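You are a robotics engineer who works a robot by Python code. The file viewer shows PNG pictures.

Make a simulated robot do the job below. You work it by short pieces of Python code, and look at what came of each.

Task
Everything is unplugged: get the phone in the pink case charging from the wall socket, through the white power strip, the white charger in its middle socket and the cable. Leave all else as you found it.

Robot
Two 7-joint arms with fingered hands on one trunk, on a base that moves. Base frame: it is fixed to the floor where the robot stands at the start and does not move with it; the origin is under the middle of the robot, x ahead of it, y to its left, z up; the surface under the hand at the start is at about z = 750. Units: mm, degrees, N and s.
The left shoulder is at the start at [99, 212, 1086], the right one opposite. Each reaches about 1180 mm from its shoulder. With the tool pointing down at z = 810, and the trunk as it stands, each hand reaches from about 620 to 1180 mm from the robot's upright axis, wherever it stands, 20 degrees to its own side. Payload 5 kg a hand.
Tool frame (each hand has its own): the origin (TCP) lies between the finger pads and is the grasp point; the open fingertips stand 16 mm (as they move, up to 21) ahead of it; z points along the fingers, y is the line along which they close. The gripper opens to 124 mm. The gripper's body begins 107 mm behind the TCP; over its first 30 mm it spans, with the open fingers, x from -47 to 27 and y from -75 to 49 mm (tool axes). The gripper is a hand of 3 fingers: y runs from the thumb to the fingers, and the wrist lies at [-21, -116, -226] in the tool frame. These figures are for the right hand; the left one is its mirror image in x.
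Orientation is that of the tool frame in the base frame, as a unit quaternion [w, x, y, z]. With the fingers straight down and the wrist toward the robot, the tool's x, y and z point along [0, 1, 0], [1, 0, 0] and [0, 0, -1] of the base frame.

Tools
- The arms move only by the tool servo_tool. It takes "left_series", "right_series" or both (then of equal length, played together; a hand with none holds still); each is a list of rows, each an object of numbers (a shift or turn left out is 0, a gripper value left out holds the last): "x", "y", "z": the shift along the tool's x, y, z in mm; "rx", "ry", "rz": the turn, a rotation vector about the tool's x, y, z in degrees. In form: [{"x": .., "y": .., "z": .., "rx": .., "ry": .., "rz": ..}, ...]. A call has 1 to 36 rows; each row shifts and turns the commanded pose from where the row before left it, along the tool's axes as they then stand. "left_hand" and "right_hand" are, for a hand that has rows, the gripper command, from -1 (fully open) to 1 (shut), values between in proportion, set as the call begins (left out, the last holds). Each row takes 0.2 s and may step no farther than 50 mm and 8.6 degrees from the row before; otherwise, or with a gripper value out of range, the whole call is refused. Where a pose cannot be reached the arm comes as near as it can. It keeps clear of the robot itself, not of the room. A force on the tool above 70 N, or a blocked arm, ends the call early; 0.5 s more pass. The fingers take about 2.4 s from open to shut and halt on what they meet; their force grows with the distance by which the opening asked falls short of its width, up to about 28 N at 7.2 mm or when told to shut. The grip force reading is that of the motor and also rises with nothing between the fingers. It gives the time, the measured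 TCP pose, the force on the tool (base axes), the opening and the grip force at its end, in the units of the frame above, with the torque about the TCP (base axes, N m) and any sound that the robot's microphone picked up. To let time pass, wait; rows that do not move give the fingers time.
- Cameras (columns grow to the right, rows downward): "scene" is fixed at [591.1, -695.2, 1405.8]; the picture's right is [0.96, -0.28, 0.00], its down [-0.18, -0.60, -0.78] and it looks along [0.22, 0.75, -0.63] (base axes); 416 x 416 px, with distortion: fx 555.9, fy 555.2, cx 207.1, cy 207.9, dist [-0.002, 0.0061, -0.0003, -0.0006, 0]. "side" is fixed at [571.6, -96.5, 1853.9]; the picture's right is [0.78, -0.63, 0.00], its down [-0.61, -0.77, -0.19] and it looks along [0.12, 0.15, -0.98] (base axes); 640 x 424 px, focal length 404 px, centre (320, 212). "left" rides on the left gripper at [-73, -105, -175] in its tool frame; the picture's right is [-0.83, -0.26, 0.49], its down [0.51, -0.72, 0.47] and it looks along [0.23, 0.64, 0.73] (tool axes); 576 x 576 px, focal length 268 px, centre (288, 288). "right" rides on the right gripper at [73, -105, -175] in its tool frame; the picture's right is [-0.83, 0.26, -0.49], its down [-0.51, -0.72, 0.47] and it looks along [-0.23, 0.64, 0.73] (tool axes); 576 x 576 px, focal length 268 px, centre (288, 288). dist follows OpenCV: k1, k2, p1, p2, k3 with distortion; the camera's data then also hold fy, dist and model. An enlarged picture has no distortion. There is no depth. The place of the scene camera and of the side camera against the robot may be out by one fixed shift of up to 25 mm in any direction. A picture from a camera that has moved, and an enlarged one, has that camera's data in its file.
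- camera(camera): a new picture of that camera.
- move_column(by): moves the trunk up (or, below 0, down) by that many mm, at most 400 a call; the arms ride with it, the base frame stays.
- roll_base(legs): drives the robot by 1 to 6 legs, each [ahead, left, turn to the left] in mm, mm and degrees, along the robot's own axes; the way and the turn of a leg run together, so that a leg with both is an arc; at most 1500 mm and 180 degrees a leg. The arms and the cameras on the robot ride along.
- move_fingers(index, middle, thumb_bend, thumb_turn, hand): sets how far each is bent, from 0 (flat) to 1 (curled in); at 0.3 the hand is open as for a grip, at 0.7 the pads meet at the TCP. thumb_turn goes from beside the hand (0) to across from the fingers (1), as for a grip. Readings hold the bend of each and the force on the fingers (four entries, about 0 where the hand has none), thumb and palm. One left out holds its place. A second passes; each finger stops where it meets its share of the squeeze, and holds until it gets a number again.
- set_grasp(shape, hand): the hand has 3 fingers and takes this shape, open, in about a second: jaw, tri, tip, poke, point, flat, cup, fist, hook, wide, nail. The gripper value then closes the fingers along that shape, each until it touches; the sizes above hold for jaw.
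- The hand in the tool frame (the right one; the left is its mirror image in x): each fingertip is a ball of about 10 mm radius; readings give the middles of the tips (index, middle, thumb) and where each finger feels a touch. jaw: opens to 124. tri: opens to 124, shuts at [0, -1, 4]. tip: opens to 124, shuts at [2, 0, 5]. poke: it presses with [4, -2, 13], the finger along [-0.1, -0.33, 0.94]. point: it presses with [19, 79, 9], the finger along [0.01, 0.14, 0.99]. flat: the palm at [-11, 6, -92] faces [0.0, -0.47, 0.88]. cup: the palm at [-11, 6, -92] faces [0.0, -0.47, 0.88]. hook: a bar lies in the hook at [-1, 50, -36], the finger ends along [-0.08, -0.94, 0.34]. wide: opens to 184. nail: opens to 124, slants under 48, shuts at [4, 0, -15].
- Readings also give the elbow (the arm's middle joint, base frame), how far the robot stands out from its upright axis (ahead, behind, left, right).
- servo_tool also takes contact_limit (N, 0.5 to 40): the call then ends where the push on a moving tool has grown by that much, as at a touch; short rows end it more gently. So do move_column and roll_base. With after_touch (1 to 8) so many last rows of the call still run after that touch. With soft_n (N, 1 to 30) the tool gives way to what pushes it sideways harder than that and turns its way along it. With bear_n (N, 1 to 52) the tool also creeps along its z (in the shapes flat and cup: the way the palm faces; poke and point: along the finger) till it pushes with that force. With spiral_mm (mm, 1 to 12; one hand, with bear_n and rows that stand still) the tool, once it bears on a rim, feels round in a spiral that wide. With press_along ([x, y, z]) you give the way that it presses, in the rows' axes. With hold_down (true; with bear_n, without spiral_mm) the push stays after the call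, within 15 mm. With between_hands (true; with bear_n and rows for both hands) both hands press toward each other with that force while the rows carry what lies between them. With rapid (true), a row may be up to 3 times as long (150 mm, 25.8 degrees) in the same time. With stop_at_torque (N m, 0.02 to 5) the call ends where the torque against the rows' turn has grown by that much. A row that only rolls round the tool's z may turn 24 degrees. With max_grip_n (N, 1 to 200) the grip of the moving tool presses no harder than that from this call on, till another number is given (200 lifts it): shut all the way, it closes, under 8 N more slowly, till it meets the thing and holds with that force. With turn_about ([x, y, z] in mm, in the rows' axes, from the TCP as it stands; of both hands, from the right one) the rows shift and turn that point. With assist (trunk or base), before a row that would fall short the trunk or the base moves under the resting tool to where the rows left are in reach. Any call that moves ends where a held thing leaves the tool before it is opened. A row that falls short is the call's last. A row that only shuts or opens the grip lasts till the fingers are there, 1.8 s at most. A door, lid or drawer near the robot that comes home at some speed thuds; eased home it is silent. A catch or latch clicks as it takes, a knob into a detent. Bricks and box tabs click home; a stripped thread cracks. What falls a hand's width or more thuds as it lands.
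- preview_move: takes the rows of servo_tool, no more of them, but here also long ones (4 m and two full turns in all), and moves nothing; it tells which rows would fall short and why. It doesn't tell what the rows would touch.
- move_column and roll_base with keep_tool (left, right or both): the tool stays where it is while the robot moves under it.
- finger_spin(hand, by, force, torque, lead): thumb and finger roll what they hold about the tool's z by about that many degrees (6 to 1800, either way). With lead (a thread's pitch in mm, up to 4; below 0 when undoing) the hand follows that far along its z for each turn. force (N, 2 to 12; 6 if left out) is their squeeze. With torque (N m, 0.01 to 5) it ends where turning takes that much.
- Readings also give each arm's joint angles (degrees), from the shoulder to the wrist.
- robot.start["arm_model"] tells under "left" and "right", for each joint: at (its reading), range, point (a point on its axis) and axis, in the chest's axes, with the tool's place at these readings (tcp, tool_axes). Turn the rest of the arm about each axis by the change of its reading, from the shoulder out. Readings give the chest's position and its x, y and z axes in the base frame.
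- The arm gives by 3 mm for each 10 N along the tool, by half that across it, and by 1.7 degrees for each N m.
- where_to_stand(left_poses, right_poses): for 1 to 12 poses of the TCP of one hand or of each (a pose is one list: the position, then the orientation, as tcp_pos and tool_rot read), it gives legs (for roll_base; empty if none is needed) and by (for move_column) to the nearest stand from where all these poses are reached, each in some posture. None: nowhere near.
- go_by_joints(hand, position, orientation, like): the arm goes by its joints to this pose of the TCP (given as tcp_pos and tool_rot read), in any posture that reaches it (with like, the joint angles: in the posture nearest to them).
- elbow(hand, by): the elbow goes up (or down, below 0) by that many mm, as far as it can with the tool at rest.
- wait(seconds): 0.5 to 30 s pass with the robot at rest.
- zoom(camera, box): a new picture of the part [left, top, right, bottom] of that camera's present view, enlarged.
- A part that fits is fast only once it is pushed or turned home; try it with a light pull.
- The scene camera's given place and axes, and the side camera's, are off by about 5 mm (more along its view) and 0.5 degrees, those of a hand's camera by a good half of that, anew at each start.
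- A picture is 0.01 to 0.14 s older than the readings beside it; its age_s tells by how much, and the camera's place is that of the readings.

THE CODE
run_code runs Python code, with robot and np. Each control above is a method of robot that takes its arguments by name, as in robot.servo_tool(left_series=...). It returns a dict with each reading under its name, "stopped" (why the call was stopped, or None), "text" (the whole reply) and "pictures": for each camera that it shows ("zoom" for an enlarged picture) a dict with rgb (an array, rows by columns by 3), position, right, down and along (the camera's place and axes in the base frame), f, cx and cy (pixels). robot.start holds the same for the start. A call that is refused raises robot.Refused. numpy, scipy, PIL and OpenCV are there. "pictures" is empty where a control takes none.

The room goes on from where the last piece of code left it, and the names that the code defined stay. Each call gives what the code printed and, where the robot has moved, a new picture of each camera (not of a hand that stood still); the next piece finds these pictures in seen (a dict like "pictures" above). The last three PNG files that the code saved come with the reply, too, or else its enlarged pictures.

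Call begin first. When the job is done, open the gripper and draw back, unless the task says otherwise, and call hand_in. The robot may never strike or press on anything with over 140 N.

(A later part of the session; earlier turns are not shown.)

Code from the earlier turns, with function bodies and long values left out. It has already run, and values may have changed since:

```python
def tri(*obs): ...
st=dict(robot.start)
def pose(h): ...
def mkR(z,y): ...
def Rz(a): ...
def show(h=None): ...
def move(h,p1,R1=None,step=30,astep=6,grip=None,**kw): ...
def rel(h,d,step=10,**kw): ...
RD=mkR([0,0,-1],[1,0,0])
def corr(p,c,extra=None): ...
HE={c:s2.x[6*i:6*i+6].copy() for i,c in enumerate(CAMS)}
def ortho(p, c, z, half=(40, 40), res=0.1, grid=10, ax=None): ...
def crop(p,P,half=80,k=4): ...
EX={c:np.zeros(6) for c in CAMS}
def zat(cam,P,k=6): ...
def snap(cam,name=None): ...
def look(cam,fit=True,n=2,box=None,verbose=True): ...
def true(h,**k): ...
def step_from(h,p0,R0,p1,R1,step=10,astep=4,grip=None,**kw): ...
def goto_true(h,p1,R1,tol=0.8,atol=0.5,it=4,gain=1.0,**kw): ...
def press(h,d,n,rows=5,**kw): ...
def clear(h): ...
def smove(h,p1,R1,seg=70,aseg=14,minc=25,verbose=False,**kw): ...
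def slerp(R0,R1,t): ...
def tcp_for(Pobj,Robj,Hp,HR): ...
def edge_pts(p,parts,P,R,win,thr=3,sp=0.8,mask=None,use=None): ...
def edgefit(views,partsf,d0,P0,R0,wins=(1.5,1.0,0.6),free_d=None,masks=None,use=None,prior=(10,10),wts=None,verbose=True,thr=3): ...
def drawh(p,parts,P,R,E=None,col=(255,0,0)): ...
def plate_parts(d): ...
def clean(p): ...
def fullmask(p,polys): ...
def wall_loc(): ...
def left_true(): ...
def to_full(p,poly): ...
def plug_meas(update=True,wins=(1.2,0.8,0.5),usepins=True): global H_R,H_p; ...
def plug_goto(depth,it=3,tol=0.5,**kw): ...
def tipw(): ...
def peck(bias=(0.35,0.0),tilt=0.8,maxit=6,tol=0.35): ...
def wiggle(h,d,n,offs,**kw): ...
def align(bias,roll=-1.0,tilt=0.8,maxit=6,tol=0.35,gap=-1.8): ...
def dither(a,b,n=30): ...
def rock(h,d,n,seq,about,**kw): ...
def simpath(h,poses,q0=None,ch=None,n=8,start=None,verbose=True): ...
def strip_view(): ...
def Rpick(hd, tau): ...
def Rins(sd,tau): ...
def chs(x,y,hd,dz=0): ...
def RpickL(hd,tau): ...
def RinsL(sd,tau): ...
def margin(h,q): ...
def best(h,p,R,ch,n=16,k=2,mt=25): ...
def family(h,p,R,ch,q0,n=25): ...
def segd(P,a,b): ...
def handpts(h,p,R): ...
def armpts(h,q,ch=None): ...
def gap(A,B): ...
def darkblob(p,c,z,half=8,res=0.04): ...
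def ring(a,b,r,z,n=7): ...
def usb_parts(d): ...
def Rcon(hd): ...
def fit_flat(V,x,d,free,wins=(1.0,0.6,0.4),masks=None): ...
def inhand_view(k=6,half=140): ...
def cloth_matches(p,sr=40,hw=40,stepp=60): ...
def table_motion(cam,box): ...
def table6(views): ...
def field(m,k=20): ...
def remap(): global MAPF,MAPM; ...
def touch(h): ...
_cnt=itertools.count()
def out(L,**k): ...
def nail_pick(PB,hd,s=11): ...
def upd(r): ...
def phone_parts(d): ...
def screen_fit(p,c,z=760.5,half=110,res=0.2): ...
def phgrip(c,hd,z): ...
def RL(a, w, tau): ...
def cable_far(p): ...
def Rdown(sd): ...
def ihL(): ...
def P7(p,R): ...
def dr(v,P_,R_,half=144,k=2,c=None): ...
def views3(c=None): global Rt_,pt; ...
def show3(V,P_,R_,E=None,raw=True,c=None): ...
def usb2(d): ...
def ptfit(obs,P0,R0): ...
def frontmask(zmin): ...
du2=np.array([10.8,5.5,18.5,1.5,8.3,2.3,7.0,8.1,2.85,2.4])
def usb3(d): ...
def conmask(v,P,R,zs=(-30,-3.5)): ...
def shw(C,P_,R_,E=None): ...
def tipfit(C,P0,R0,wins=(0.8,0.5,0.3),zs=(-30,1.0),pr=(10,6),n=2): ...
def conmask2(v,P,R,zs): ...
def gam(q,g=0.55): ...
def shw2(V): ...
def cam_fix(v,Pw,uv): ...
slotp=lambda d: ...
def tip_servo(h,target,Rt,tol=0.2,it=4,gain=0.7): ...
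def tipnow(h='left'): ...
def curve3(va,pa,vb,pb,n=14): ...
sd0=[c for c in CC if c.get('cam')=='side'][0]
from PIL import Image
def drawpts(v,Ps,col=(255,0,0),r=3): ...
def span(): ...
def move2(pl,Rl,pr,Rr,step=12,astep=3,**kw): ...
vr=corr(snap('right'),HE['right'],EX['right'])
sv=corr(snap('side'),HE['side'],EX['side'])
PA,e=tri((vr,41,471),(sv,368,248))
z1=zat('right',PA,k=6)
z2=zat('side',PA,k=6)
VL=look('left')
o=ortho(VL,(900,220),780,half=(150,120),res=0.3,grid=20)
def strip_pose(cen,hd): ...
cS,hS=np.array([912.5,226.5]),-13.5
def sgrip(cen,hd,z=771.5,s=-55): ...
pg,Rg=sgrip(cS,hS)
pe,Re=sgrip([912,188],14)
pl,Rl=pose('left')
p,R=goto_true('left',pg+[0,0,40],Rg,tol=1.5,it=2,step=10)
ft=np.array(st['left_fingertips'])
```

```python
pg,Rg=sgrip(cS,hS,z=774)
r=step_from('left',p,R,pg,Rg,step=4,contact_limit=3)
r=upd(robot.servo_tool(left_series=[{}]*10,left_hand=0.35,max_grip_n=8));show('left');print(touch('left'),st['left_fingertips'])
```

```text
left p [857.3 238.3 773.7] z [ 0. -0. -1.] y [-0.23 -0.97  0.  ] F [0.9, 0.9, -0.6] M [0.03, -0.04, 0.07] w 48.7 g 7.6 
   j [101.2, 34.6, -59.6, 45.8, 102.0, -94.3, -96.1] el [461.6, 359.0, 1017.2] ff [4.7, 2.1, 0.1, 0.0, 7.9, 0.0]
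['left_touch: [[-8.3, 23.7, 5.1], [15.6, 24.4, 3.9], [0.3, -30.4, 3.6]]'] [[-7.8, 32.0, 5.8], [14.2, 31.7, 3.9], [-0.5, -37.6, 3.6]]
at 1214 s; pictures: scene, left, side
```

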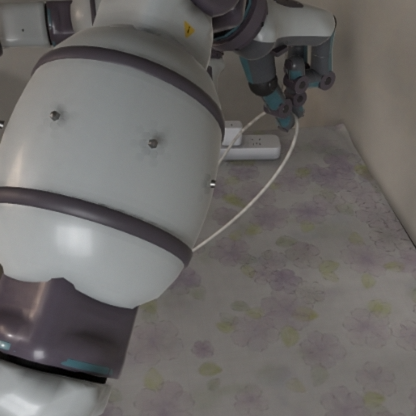

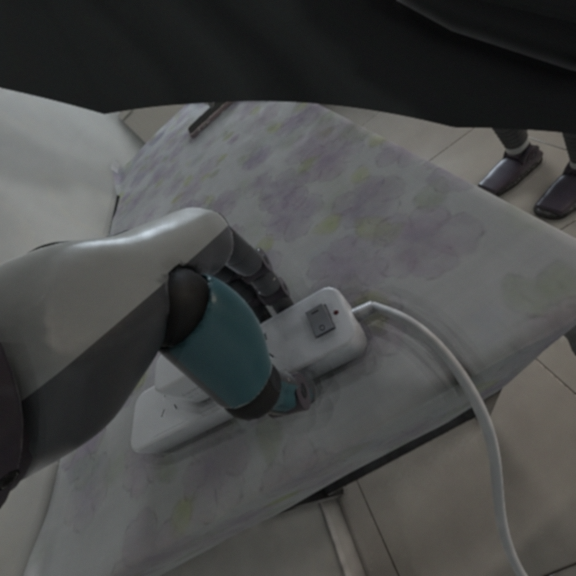

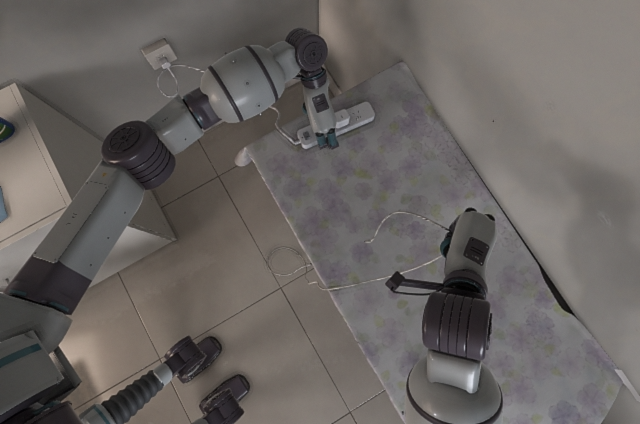

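```python
def meanF(h,t=1.0):
    r=upd(robot.wait(seconds=t));return np.array(st[h+'_mean force'])
print(meanF('left'))
for cen,hd in(([912.3,212],-3),([912,198],7),([912,187],15)):
    pe,Re=sgrip(cen,hd,z=774.3)
    r=move('left',pe,Re,step=2.5,astep=1.2,contact_limit=5)
    F=meanF('left');print(cen,hd,F,st['left_moment'],st['left_finger forces'])
    if r['stopped'] or np.linalg.norm(F[:2])>3: break
out([gam(zat('side',np.array([800,380,750.]),k=2.5),0.8)],ncol=1)
```

```text
[0.09 1.   0.01]
[912.3, 212] -3 [-0.51  1.28  0.03] [0.03, 0.02, -0.14] [4.6, 2.5, 0.1, 0.0, 8.6, 0.1]
[912, 198] 7 [ 0.36  0.69 -1.78] [-0.02, 0.01, -0.11] [4.7, 2.5, 0.1, 0.1, 8.2, 0.0]
MISS left 4.0 0.1
[912, 187] 15 [ 0.19  1.25 -2.28] [-0.05, 0.03, -0.11] [4.1, 2.7, 0.1, 0.0, 8.6, 0.1]
at 1225 s; pictures: scene, left, side, v88.png
```

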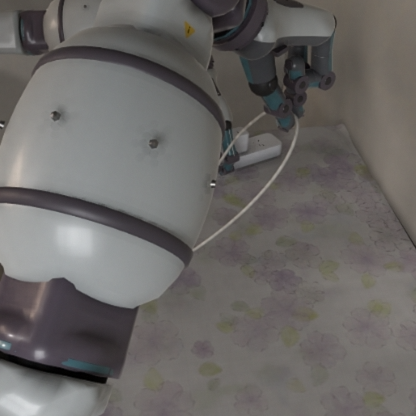

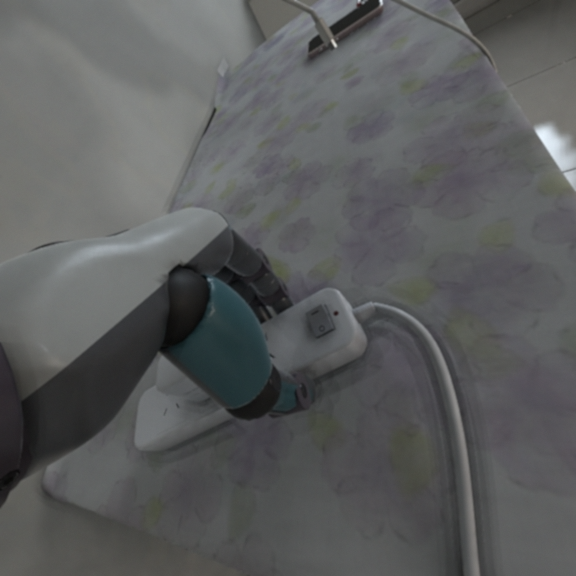

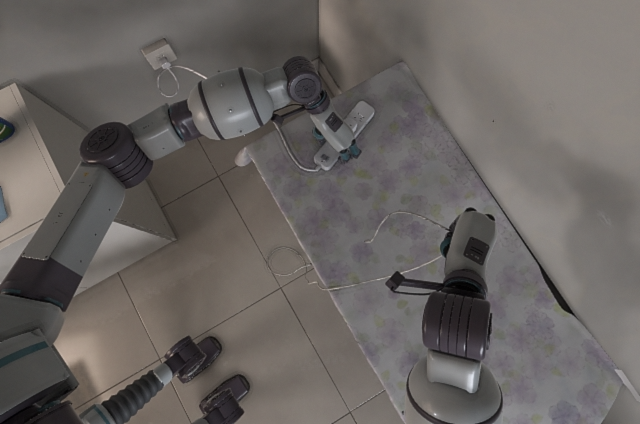

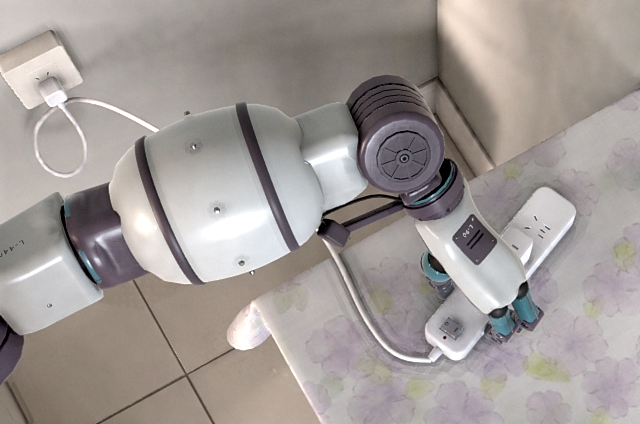

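```python
print(pose('left')[0])
press('left',[0,0,-1],2,rows=5);print(pose('left')[0],meanF('left'))
upd(robot.servo_tool(left_series=[{}]*6,left_hand=-0.3,max_grip_n=200))
rel('left',[0,0,85],step=8)
pl,Rl=pose('left')
smove('left',[800,230,950],Rz(40)@Rl)
def strip_ortho(): return ortho(zat('side',np.array([900,200,780.]),k=5),(910,190),780,half=(140,90),res=0.3,grid=20)
smove('left',[700,230,950],Rz(40)@Rl)
o1=strip_ortho();upd(robot.wait(seconds=8));o2=strip_ortho()
Image.fromarray(np.hstack([ortho(sd0,(910,190),780,half=(140,90),res=0.3,grid=20),o1,o2])).save('v%d.png'%next(_cnt))
```

```text
[856.  171.4 776.9]
[857.2 171.3 773.3] [ 0.11  1.27 -0.69]
at 1247 s; pictures: scene, left, side, v89.png
```

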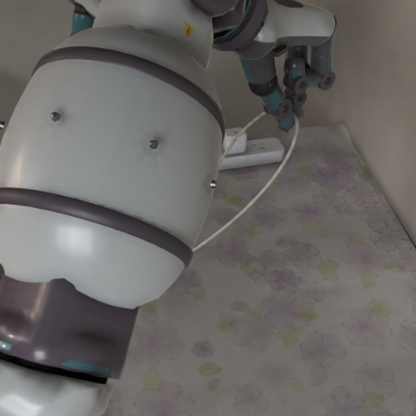

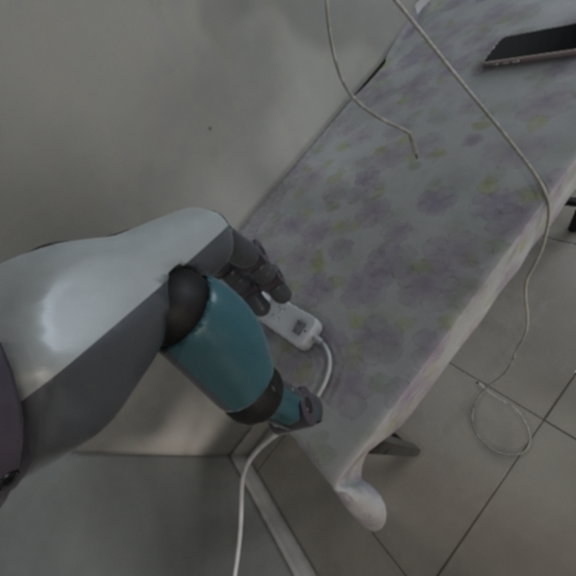

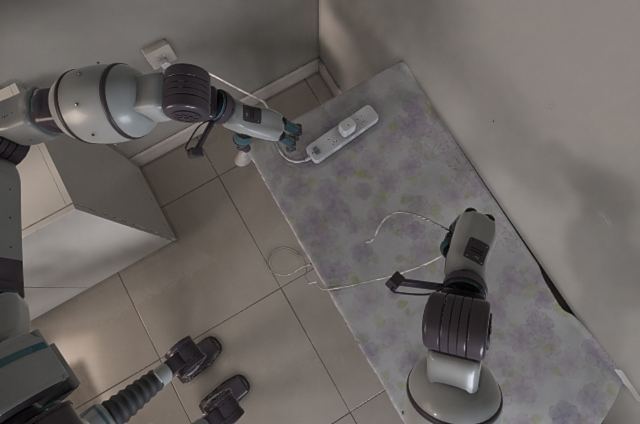

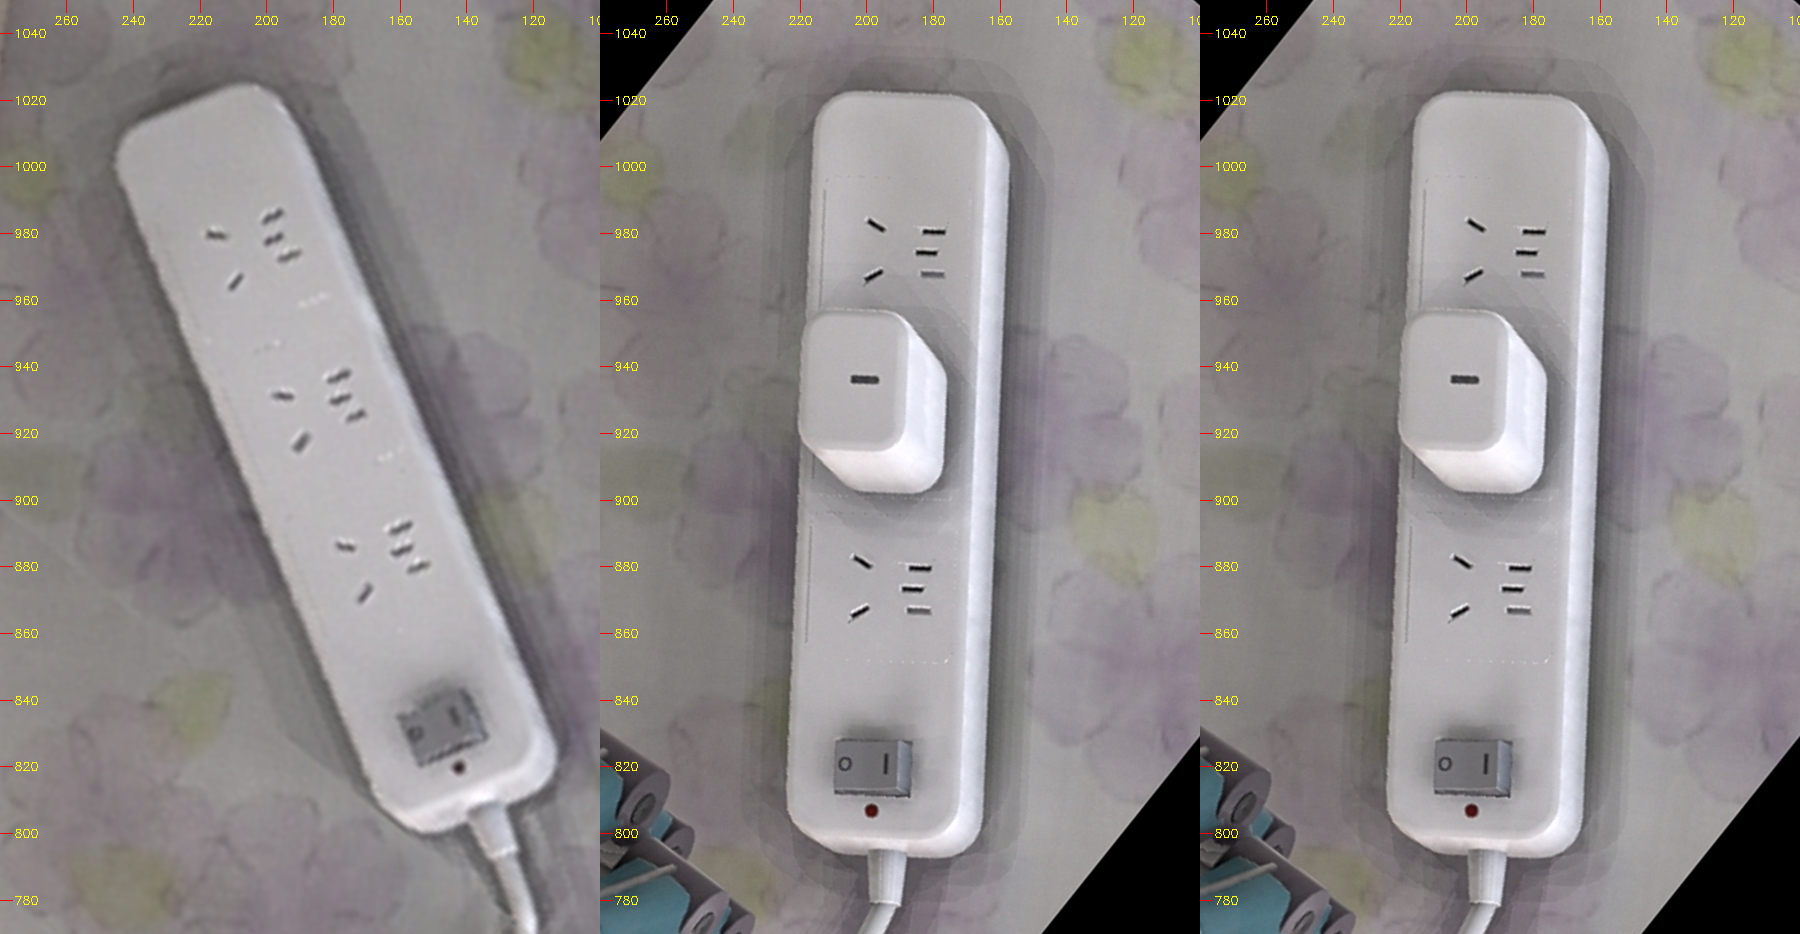

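```python
print(clear('left'),st['left_elbow'])
pg,Rg=sgrip([910,194],-2.2,z=773.5)
smove('left',[800,210,930],slerp(pose('left')[1],Rg,0.5));smove('left',pg+[0,0,80],Rg)
move('left',pg+[0,0,35],Rg,step=8)
r=move('left',pg,Rg,step=4,contact_limit=3)
r=upd(robot.servo_tool(left_series=[{}]*10,left_hand=0.35,max_grip_n=8));print(touch('left'))
pe,Re=sgrip([906,216],5,z=773.5)
r=move('left',pe,Re,step=2.5,astep=1.2,contact_limit=5)
press('left',[0,0,-1],2,rows=5);print(pose('left')[0]-pe,meanF('left'))
upd(robot.servo_tool(left_series=[{}]*6,left_hand=-0.3,max_grip_n=200))
rel('left',[0,0,85],step=8)
smove('left',[800,160,930],Rz(-35)@RD);smove('left',[760,100,930],Rz(-20)@RD)
Image.fromarray(np.hstack([ortho(sd0,(910,190),780,half=(140,90),res=0.3,grid=20),strip_ortho()])).save('v%d.png'%next(_cnt))
```

```text
{'cab': 217, 'items': 56, 'table': 358, 'wallL': 273} [254.8, 551.0, 1081.4]
MISS left 3.7 0.4
['left_touch: [[-9.3, 24.0, 4.4], [16.4, 24.0, 5.0], [0.3, -29.9, 3.9]]']
[ 0.09 -1.61 -0.8 ] [0.02 0.37 2.17]
at 1278 s; pictures: scene, left, side, v90.png
```

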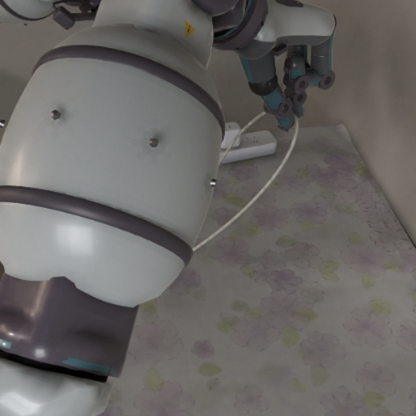

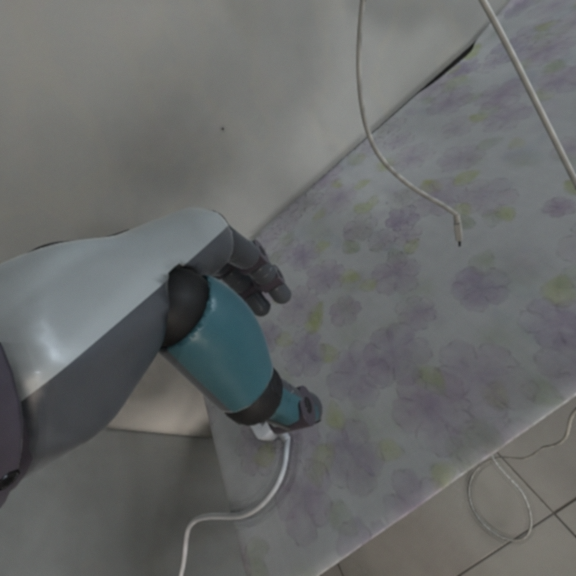

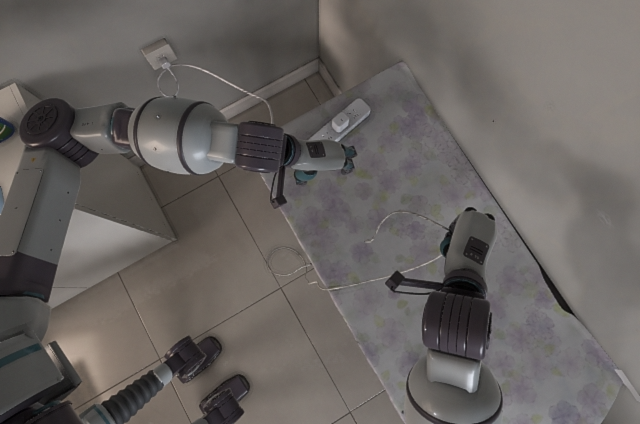

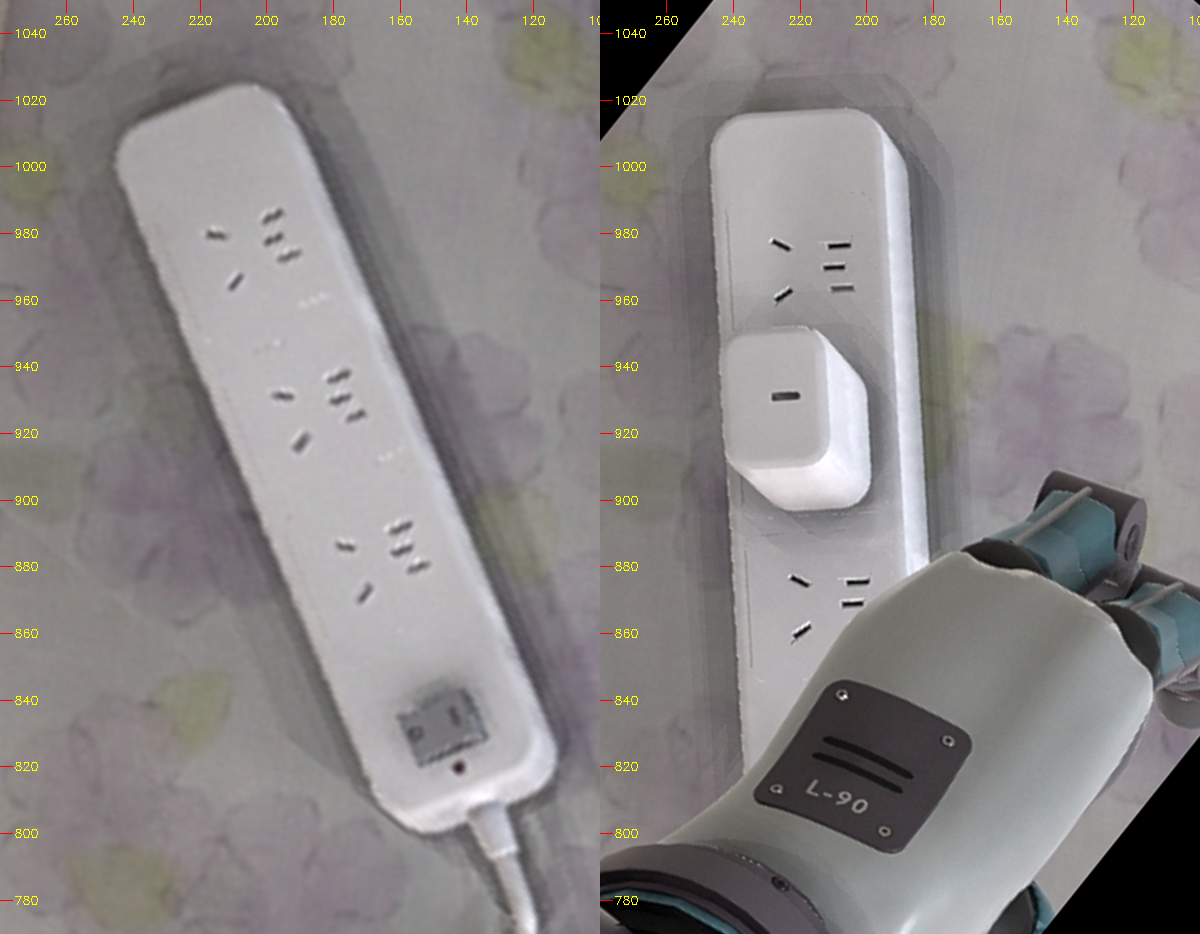

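```python
upd(robot.set_grasp(shape='tip',hand='left'))
for g in (0.6,0.8,0.86,0.9):
    upd(robot.servo_tool(left_series=[{}]*3,left_hand=g,max_grip_n=200));print(g,st['left_width'],st['left_bend'],st['left_fingertips'])
for tt in (1.0,0.97,0.94):
    r=upd(robot.move_fingers(hand='left',thumb_turn=tt));print(tt,st['left_bend'],st['left_fingertips'])
upd(robot.set_grasp(shape='tri',hand='left'))
for g in (0.6,0.86,0.95):
    upd(robot.servo_tool(left_series=[{}]*3,left_hand=g,max_grip_n=200));print('tri',g,st['left_width'],st['left_bend'],st['left_fingertips'])
upd(robot.set_grasp(shape='tip',hand='left'));upd(robot.servo_tool(left_series=[{}]*3,left_hand=0.6,max_grip_n=200))
```

```text
0.6 22.5 [0.61, 0.93, 0.63, 1.0] [[-1.7, 22.5, 4.9], [12.6, -4.0, -56.8], [0.4, -23.2, 3.3]]
0.8 11.6 [0.65, 0.93, 0.67, 1.0] [[-2.8, 16.2, 4.5], [13.3, -3.0, -57.3], [0.1, -18.2, 4.2]]
0.86 8.5 [0.66, 0.93, 0.68, 1.0] [[-3.1, 13.7, 5.4], [13.3, -3.0, -57.3], [0.2, -15.3, 3.7]]
0.9 6.4 [0.66, 0.93, 0.68, 1.0] [[-3.6, 13.1, 5.2], [13.3, -3.0, -57.3], [-0.1, -13.8, 4.5]]
1.0 [0.66, 0.93, 0.68, 1.0] [[-3.6, 13.1, 5.2], [13.3, -3.0, -57.3], [-0.1, -13.8, 4.5]]
0.97 [0.66, 0.93, 0.68, 1.0] [[-3.6, 13.1, 5.2], [13.3, -3.0, -57.3], [-4.7, -15.1, 4.6]]
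0.94 [0.66, 0.93, 0.68, 0.98] [[-3.6, 13.1, 5.2], [13.3, -3.0, -57.3], [-8.4, -15.1, 3.4]]
tri 0.6 26.6 [0.63, 0.63, 0.62, 1.0] [[-11.5, 21.2, 4.8], [13.1, 21.5, 4.6], [0.2, -23.0, 2.9]]
tri 0.86 7.5 [0.68, 0.68, 0.68, 1.0] [[-11.0, 13.3, 5.8], [13.0, 12.9, 4.8], [-0.7, -12.6, 3.1]]
tri 0.95 3.2 [0.7, 0.71, 0.72, 1.0] [[-12.1, 8.5, 4.2], [12.3, 8.4, 1.6], [-1.2, -4.9, 0.4]]
at 1298 s; pictures: scene, left, side
```

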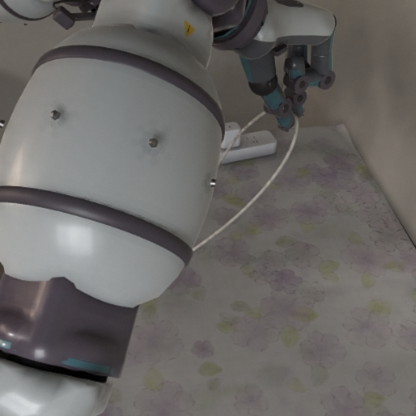

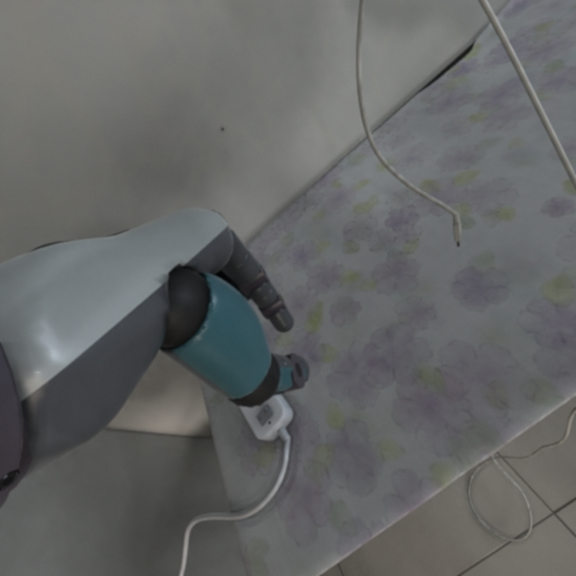

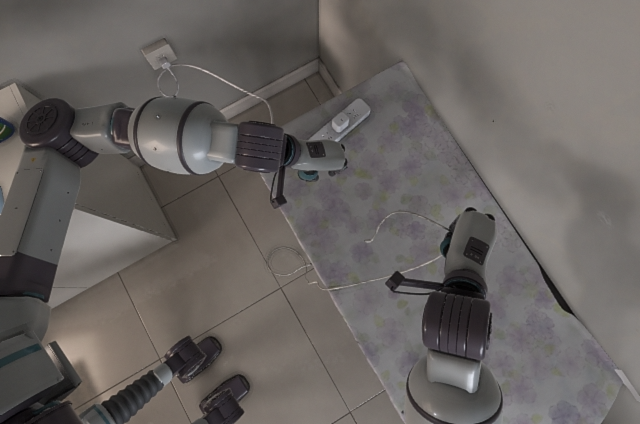

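```python
true('left');true('right')
vl=corr(snap('left'),HE['left'],EX['left']);vr=corr(snap('right'),HE['right'],EX['right']);sv=corr(snap('side'),HE['side'],EX['side'])
PA,e=tri((vl,458,229),(sv,369,241));print(PA,e)
V=[zat('left',PA,k=6),zat('right',PA,k=6),zat('side',PA,k=6)]
C=[crop(V[0],PA,144,2),crop(V[1],PA,144,2),crop(V[2],PA,48,6)]
P_,R_=PA+[0,0,-9],Rdown(15)
out([drawh(gam(q,0.8),usb_parts(du2),P_,R_) for q in C],ncol=3)
```

```text
locate left 140 med 0.065 corr [ 0.84 -0.19 -0.46 -0.04  0.14 -0.03]
locate right 113 med 0.094 corr [-0.04 -2.48 -1.64  0.13  0.04  0.04]
[756.23 -88.14 865.48] [0.48 0.48]
at 1298 s; pictures: v91.png
```

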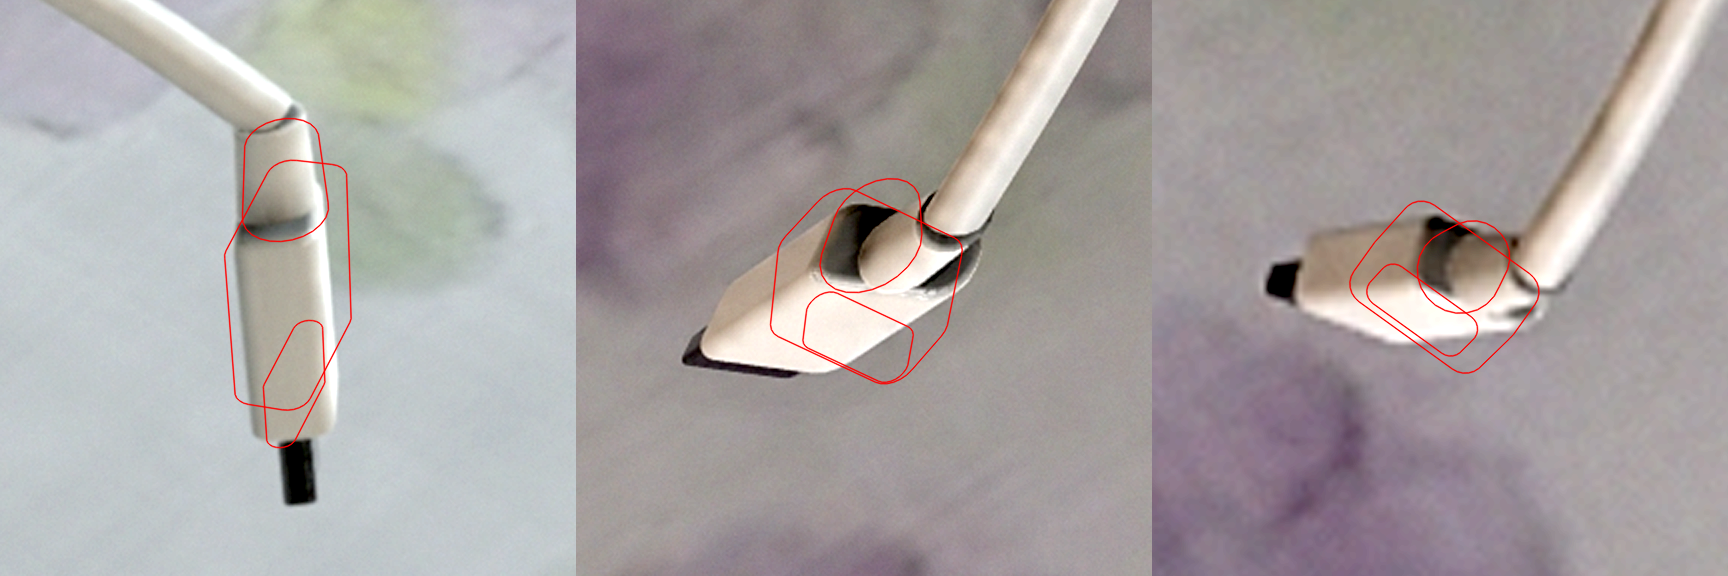

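```python
N,e1=tri((C[0],270,118),(C[1],379,222),(C[2],388,268));T,e2=tri((C[0],298,490),(C[1],169,362));print(N,e1,T,e2,np.linalg.norm(N-T))
ax=(T-N)/np.linalg.norm(T-N)
w=C[0]['position']-N;w-=ax*(w@ax);w/=np.linalg.norm(w)
R_=mkR(ax,np.cross(ax,w));P_=N+26.6*ax
Cg=[gam(q,0.9) for q in C]
P_,R_,d_,E=edgefit(Cg,lambda d:usb2(d)+[usb_parts(d)[2]],du2,P_,R_,wins=(1.5,1.0,0.6,0.4),prior=(10,30))
P_,R_,d_,E=edgefit(Cg,lambda d:usb2(d)+[usb_parts(d)[2]],du2,P_,R_,wins=(0.5,0.3),prior=(10,30),free_d=[0,1,2,3,4,5,6])
print(P_,R_,d_)
out([drawh(q,usb2(d_)+[usb_parts(d_)[2]],P_,R_,E[i]) for i,q in enumerate(Cg)],ncol=3)
```

```text
[759.54 -91.53 880.69] [0.13 0.22 0.1 ] [752.07 -82.83 847.31] [0.21 0.21] 35.29749050274684
edgefit n [82, 64, 48] med 0.086 dP [-0.44  0.44  0.45] dR [-1.07  1.44 -3.97]
edgefit n [83, 56, 47] med 0.034 dP [-0.01  0.07 -0.08] dR [0.93 0.08 1.14]
[753.47 -84.45 855.9 ] [[-0.54  0.81 -0.22]
 [ 0.77  0.58  0.25]
 [ 0.34 -0.04 -0.94]] [10.48  5.83 18.29  1.95  7.52  2.09  6.96  8.1   2.85  2.4 ]
at 1298 s; pictures: v92.png
```

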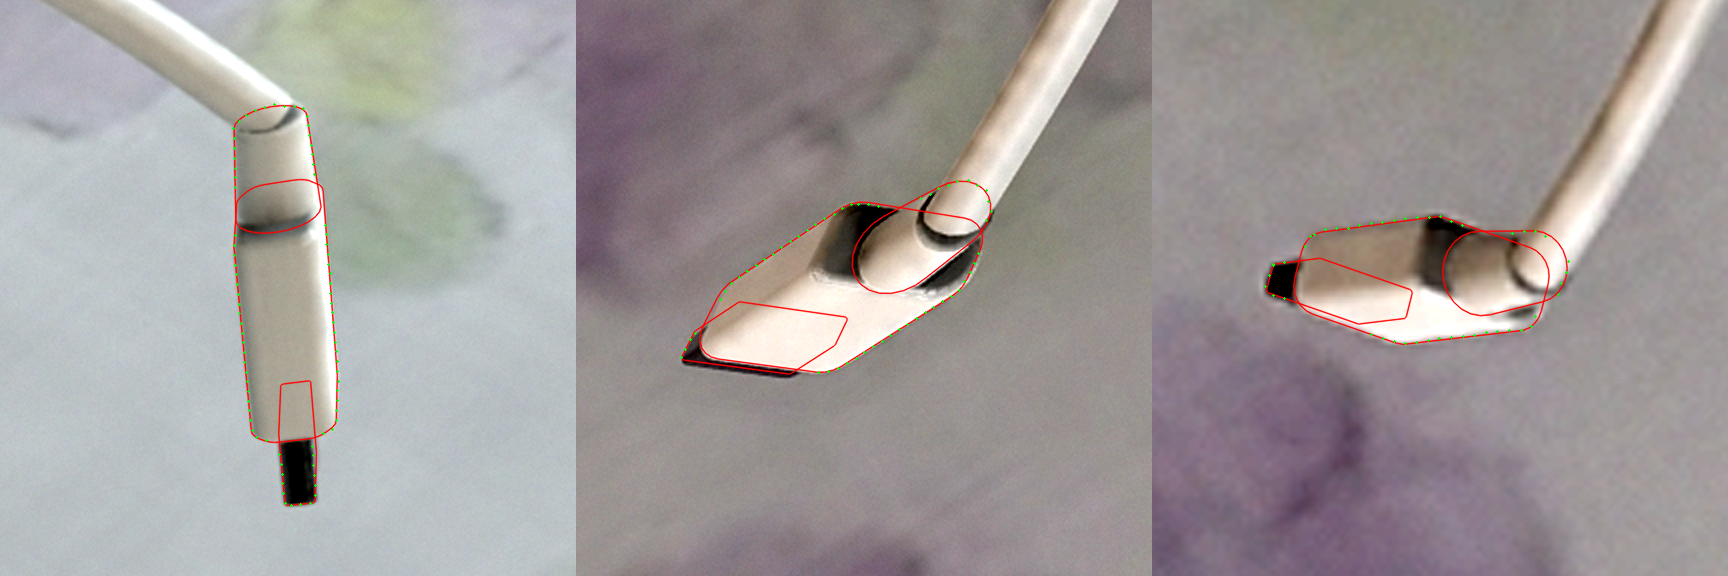

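```python
du2=np.array([10.55,5.8,18.3,1.9,7.75,2.1,6.95,8.1,2.85,2.4])
parts3=lambda d:usb2(d)+[usb_parts(d)[2]]
PA,RA=P_.copy(),R_.copy()
def HRof(tau):
    t=np.radians(tau);return mkR([np.cos(t),0,np.sin(t)],[0,1,0])
PIN=np.array([-3.6,-0.4,4.9])
SD=3.3;PC=np.array([917.5,212,822.])
for tau in(30,40):
    HRn=HRof(tau);Hpn=PIN+11.3*HRn[:,2]
    pg,Rg=tcp_for(PA,RA,Hpn,HRn)
    Rport=mkR([0,0,-1],Rz(SD)@[1,0,0]);pi,Ri=tcp_for(PC,Rport,Hpn,HRn)
    print(tau,Rg[:,2],Ri[:,2])
    simpath('left',[(pg-90*Rg[:,2],Rg),(pg,Rg),(pi+[0,0,50],Ri),(pi,Ri)])
    best('left',pi,Ri,None,k=3)
```

```text
30 [ 0.36 -0.54 -0.76] [ 0.05 -0.86 -0.5 ]
[721. -34. 937.] [ 86.  43. -55. 128.  28. -87. 115.] {'cab': 166, 'items': 126, 'table': 253, 'wallL': 331} [382. 420. 947.]
[753. -82. 868.] [ 84.  37. -60. 120.  20. -83. 117.] {'cab': 166, 'items': 161, 'table': 190, 'wallL': 392} [397. 375. 911.]
[918. 218. 883.] [ 87.  51. -51.  70. 118. -42.  12.] {'cab': 130, 'items': 85, 'table': 182, 'wallL': 319} [350. 467. 980.]
[918. 218. 833.] [ 84.  49. -50.  67. 119. -42.   7.] {'cab': 142, 'items': 115, 'table': 146, 'wallL': 329} [350. 455. 957.]
     m 62 [ 74.  40. -24.  67.  98. -53.  12.] 113 [349. 406. 888.]
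     m 55 [ 72.  34. -14.  67.  89. -60.  13.] 103 [354. 374. 861.]
     m 53 [ 72.  32. -10.  67.  86. -62.  13.] 98 [357. 362. 853.]
40 [ 0.27 -0.43 -0.86] [ 0.04 -0.76 -0.64]
[729. -44. 947.] [ 94.  39. -58. 123.  34. -97. 111.] {'cab': 214, 'items': 137, 'table': 264, 'wallL': 334} [426. 389. 976.]
[753. -83. 869.] [ 90.  34. -63. 117.  26. -91. 112.] {'cab': 219, 'items': 198, 'table': 202, 'wallL': 415} [429. 358. 939.]
[918. 218. 884.] [ 90.  51. -52.  73. 103. -45.  20.] {'cab': 156, 'items': 98, 'table': 202, 'wallL': 327} [354. 469. 993.]
[918. 218. 834.] [ 86.  50. -51.  70. 105. -42.  16.] {'cab': 154, 'items': 118, 'table': 166, 'wallL': 338} [353. 460. 971.]
     m 61 [ 76.  41. -28.  70.  88. -54.  17.] 120 [352. 416. 903.]
     m 60 [ 86.  49. -49.  70. 104. -43.  16.] 120 [352. 458. 967.]
     m 58 [ 75.  39. -22.  70.  84. -57.  17.] 120 [354. 401. 888.]
at 1298 s; pictures: none, as the robot has not moved
```

```python
HRn=HRof(30);Hpn=PIN+11.3*HRn[:,2]
pg,Rg=tcp_for(PA,RA,Hpn,HRn)
upd(robot.servo_tool(left_series=[{}],left_hand=0.6,max_grip_n=7))
upd(robot.move_fingers(hand='left',index=0.61,thumb_bend=0.63,thumb_turn=0.977,middle=0.95));print(st['left_fingertips'])
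smove('left',pg-100*Rg[:,2],Rg);move('left',pg-40*Rg[:,2],Rg,step=8)
pt,Rt_=true('left');true('right')
V=[zat('left',PA,k=6),zat('right',PA,k=6),zat('side',PA,k=6)];c=PA-9*RA[:,2]
C=[gam(q,0.9) for q in(crop(V[0],c,144,2),crop(V[1],c,144,2),crop(V[2],c,48,6))]
out([drawh(q,parts3(du2),PA,RA) for q in C],ncol=3);print(pt-(pg-40*Rg[:,2]))
```

```text
[[-5.7, 24.5, 4.9], [13.7, -9.9, -57.8], [-2.5, -21.6, 3.9]]
locate left 75 med 0.059 corr [ 0.4  -0.9   0.35  0.01  0.04  0.06]
locate right 108 med 0.087 corr [ 0.02 -2.45 -1.64  0.13  0.05  0.05]
[ 0.83 -2.14 -0.51]
at 1309 s; pictures: scene, left, side, v93.png
```

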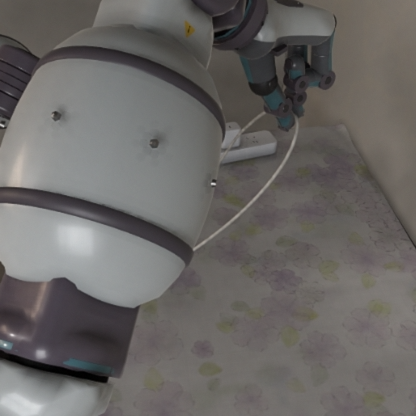

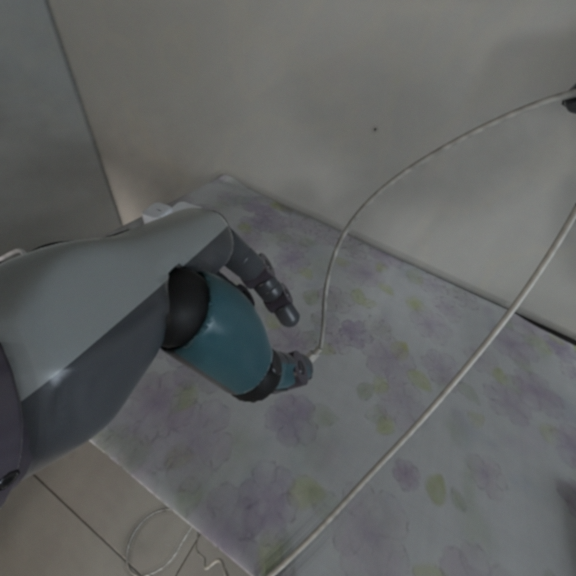

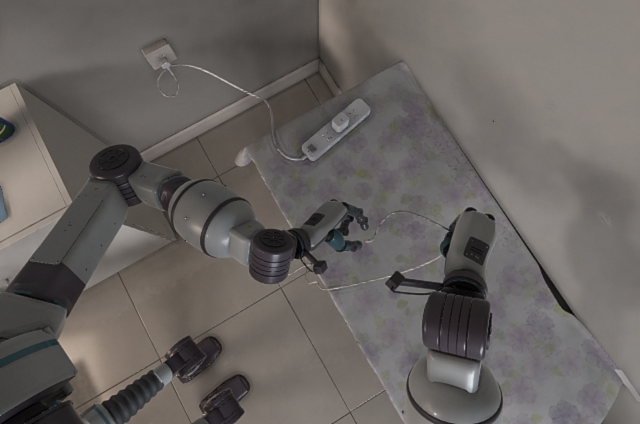

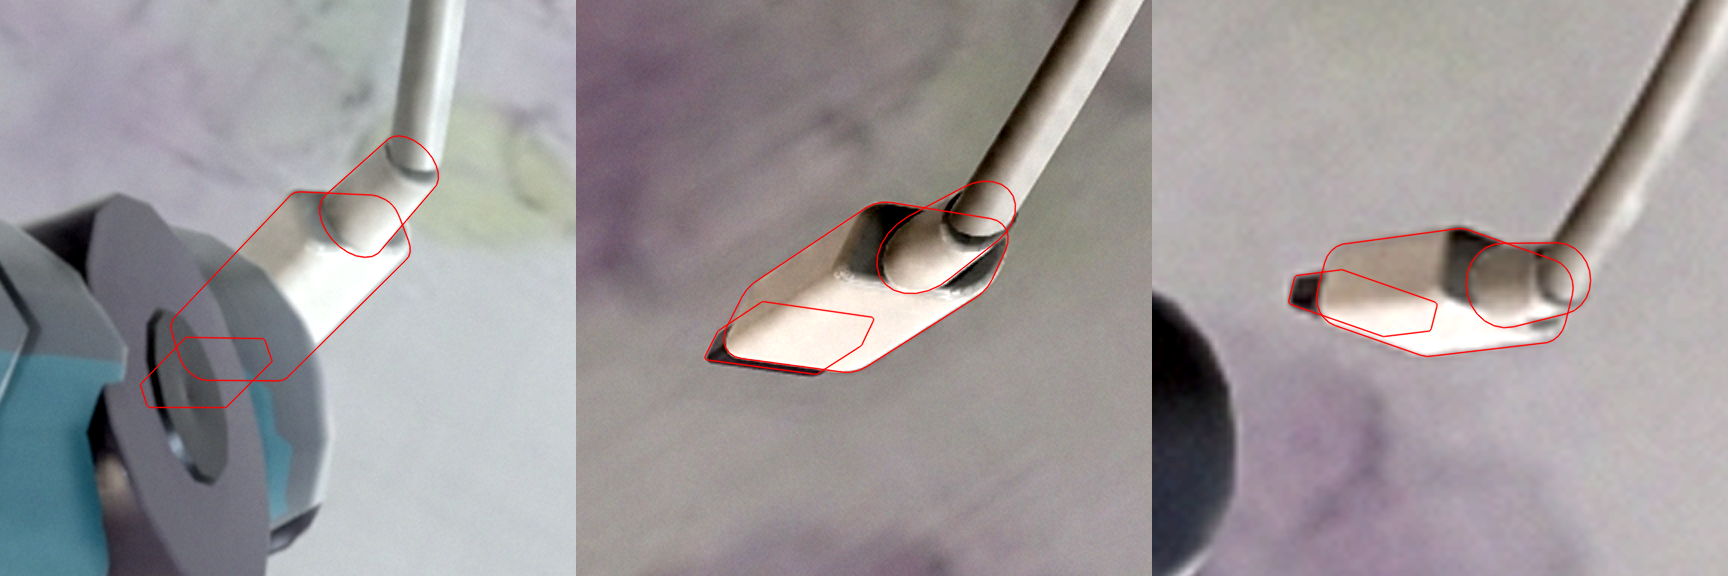

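```python
for i_,t_,tt in((0.66,0.68,0.977),(0.68,0.70,0.977),(0.68,0.70,0.96),(0.68,0.70,0.95)):
    r=upd(robot.move_fingers(hand='left',index=i_,thumb_bend=t_,thumb_turn=tt));print(i_,t_,tt,st['left_bend'],st['left_fingertips'],st['left_gripper_force'])
```

```text
0.66 0.68 0.977 [0.66, 0.95, 0.67, 1.0] [[-8.3, 15.2, 4.9], [13.5, -13.9, -59.2], [-2.9, -15.3, 4.9]] 0.0
0.68 0.7 0.977 [0.68, 0.95, 0.7, 1.0] [[-8.3, 13.2, 4.8], [13.5, -13.9, -59.2], [-4.2, -11.4, 4.0]] 0.0
0.68 0.7 0.96 [0.68, 0.95, 0.7, 1.0] [[-8.3, 13.2, 4.8], [13.5, -13.9, -59.2], [-6.0, -10.9, 3.6]] 0.0
0.68 0.7 0.95 [0.68, 0.95, 0.69, 0.99] [[-8.3, 13.2, 4.8], [13.5, -13.9, -59.2], [-7.2, -12.9, 4.4]] 0.1
at 1313 s; pictures: scene, left, side
```

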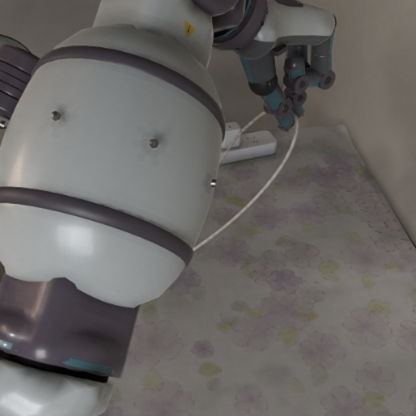

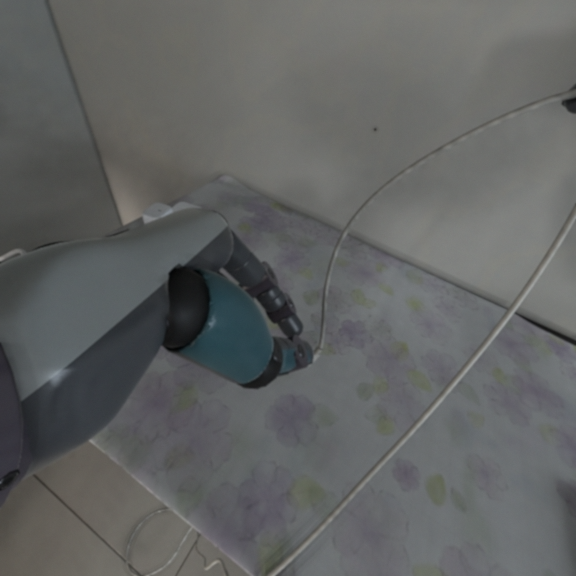

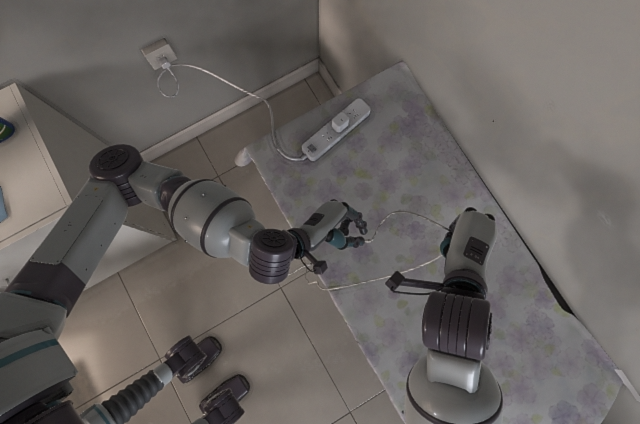

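```python
PIN=np.array([-8.3,0.3,4.6]);Hpn=PIN+11.3*HRn[:,2]
pg,Rg=tcp_for(PA,RA,Hpn,HRn)
upd(robot.move_fingers(hand='left',index=0.63,thumb_bend=0.645,thumb_turn=0.942));print(st['left_fingertips'])
pt,Rt_=goto_true('left',pg-22*Rg[:,2],Rg,tol=0.8,it=2,step=5)
pt,Rt_=goto_true('left',pg,Rg,tol=0.5,it=3,gain=0.8,step=3)
upd(robot.move_fingers(hand='left',index=0.675,thumb_bend=0.69));print(st['left_fingertips'])
def look3(P,R,c=None):
    c=P-9*R[:,2] if c is None else c
    V=[zat('left',c,k=6),zat('right',c,k=6),zat('side',c,k=6)]
    C=[gam(q,0.9) for q in(crop(V[0],c,144,2),crop(V[1],c,144,2),crop(V[2],c,48,6))]
    out([drawh(q,parts3(du2),P,R) for q in C],ncol=3);return C
pt,Rt_=true('left',verbose=False);C=look3(PA,RA)
print('tips in connector frame',(pt+np.array(st['left_fingertips'])@Rt_.T-PA)@RA)
```

```text
[[-7.9, 19.1, 5.1], [13.5, -13.9, -59.2], [-9.5, -21.2, 4.0]]
  left err [  2.97  -5.38 -16.59] 0.12
  left err [-0.3   0.47  0.1 ] 0.38
  left err [  7.58 -11.41 -16.68] 0.38
  left err [-0.16 -0.66  0.06] 0.31
  left err [-0.15  0.27 -0.16] 0.4
[[-7.5, 14.5, 5.8], [13.5, -13.9, -59.2], [-9.4, -14.2, 3.9]]
tips in connector frame [[ -0.79  14.21 -10.39]
 [ 66.15 -14.04 -24.31]
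 [  0.01 -14.5  -12.85]]
at 1319 s; pictures: scene, left, side, v94.png
```

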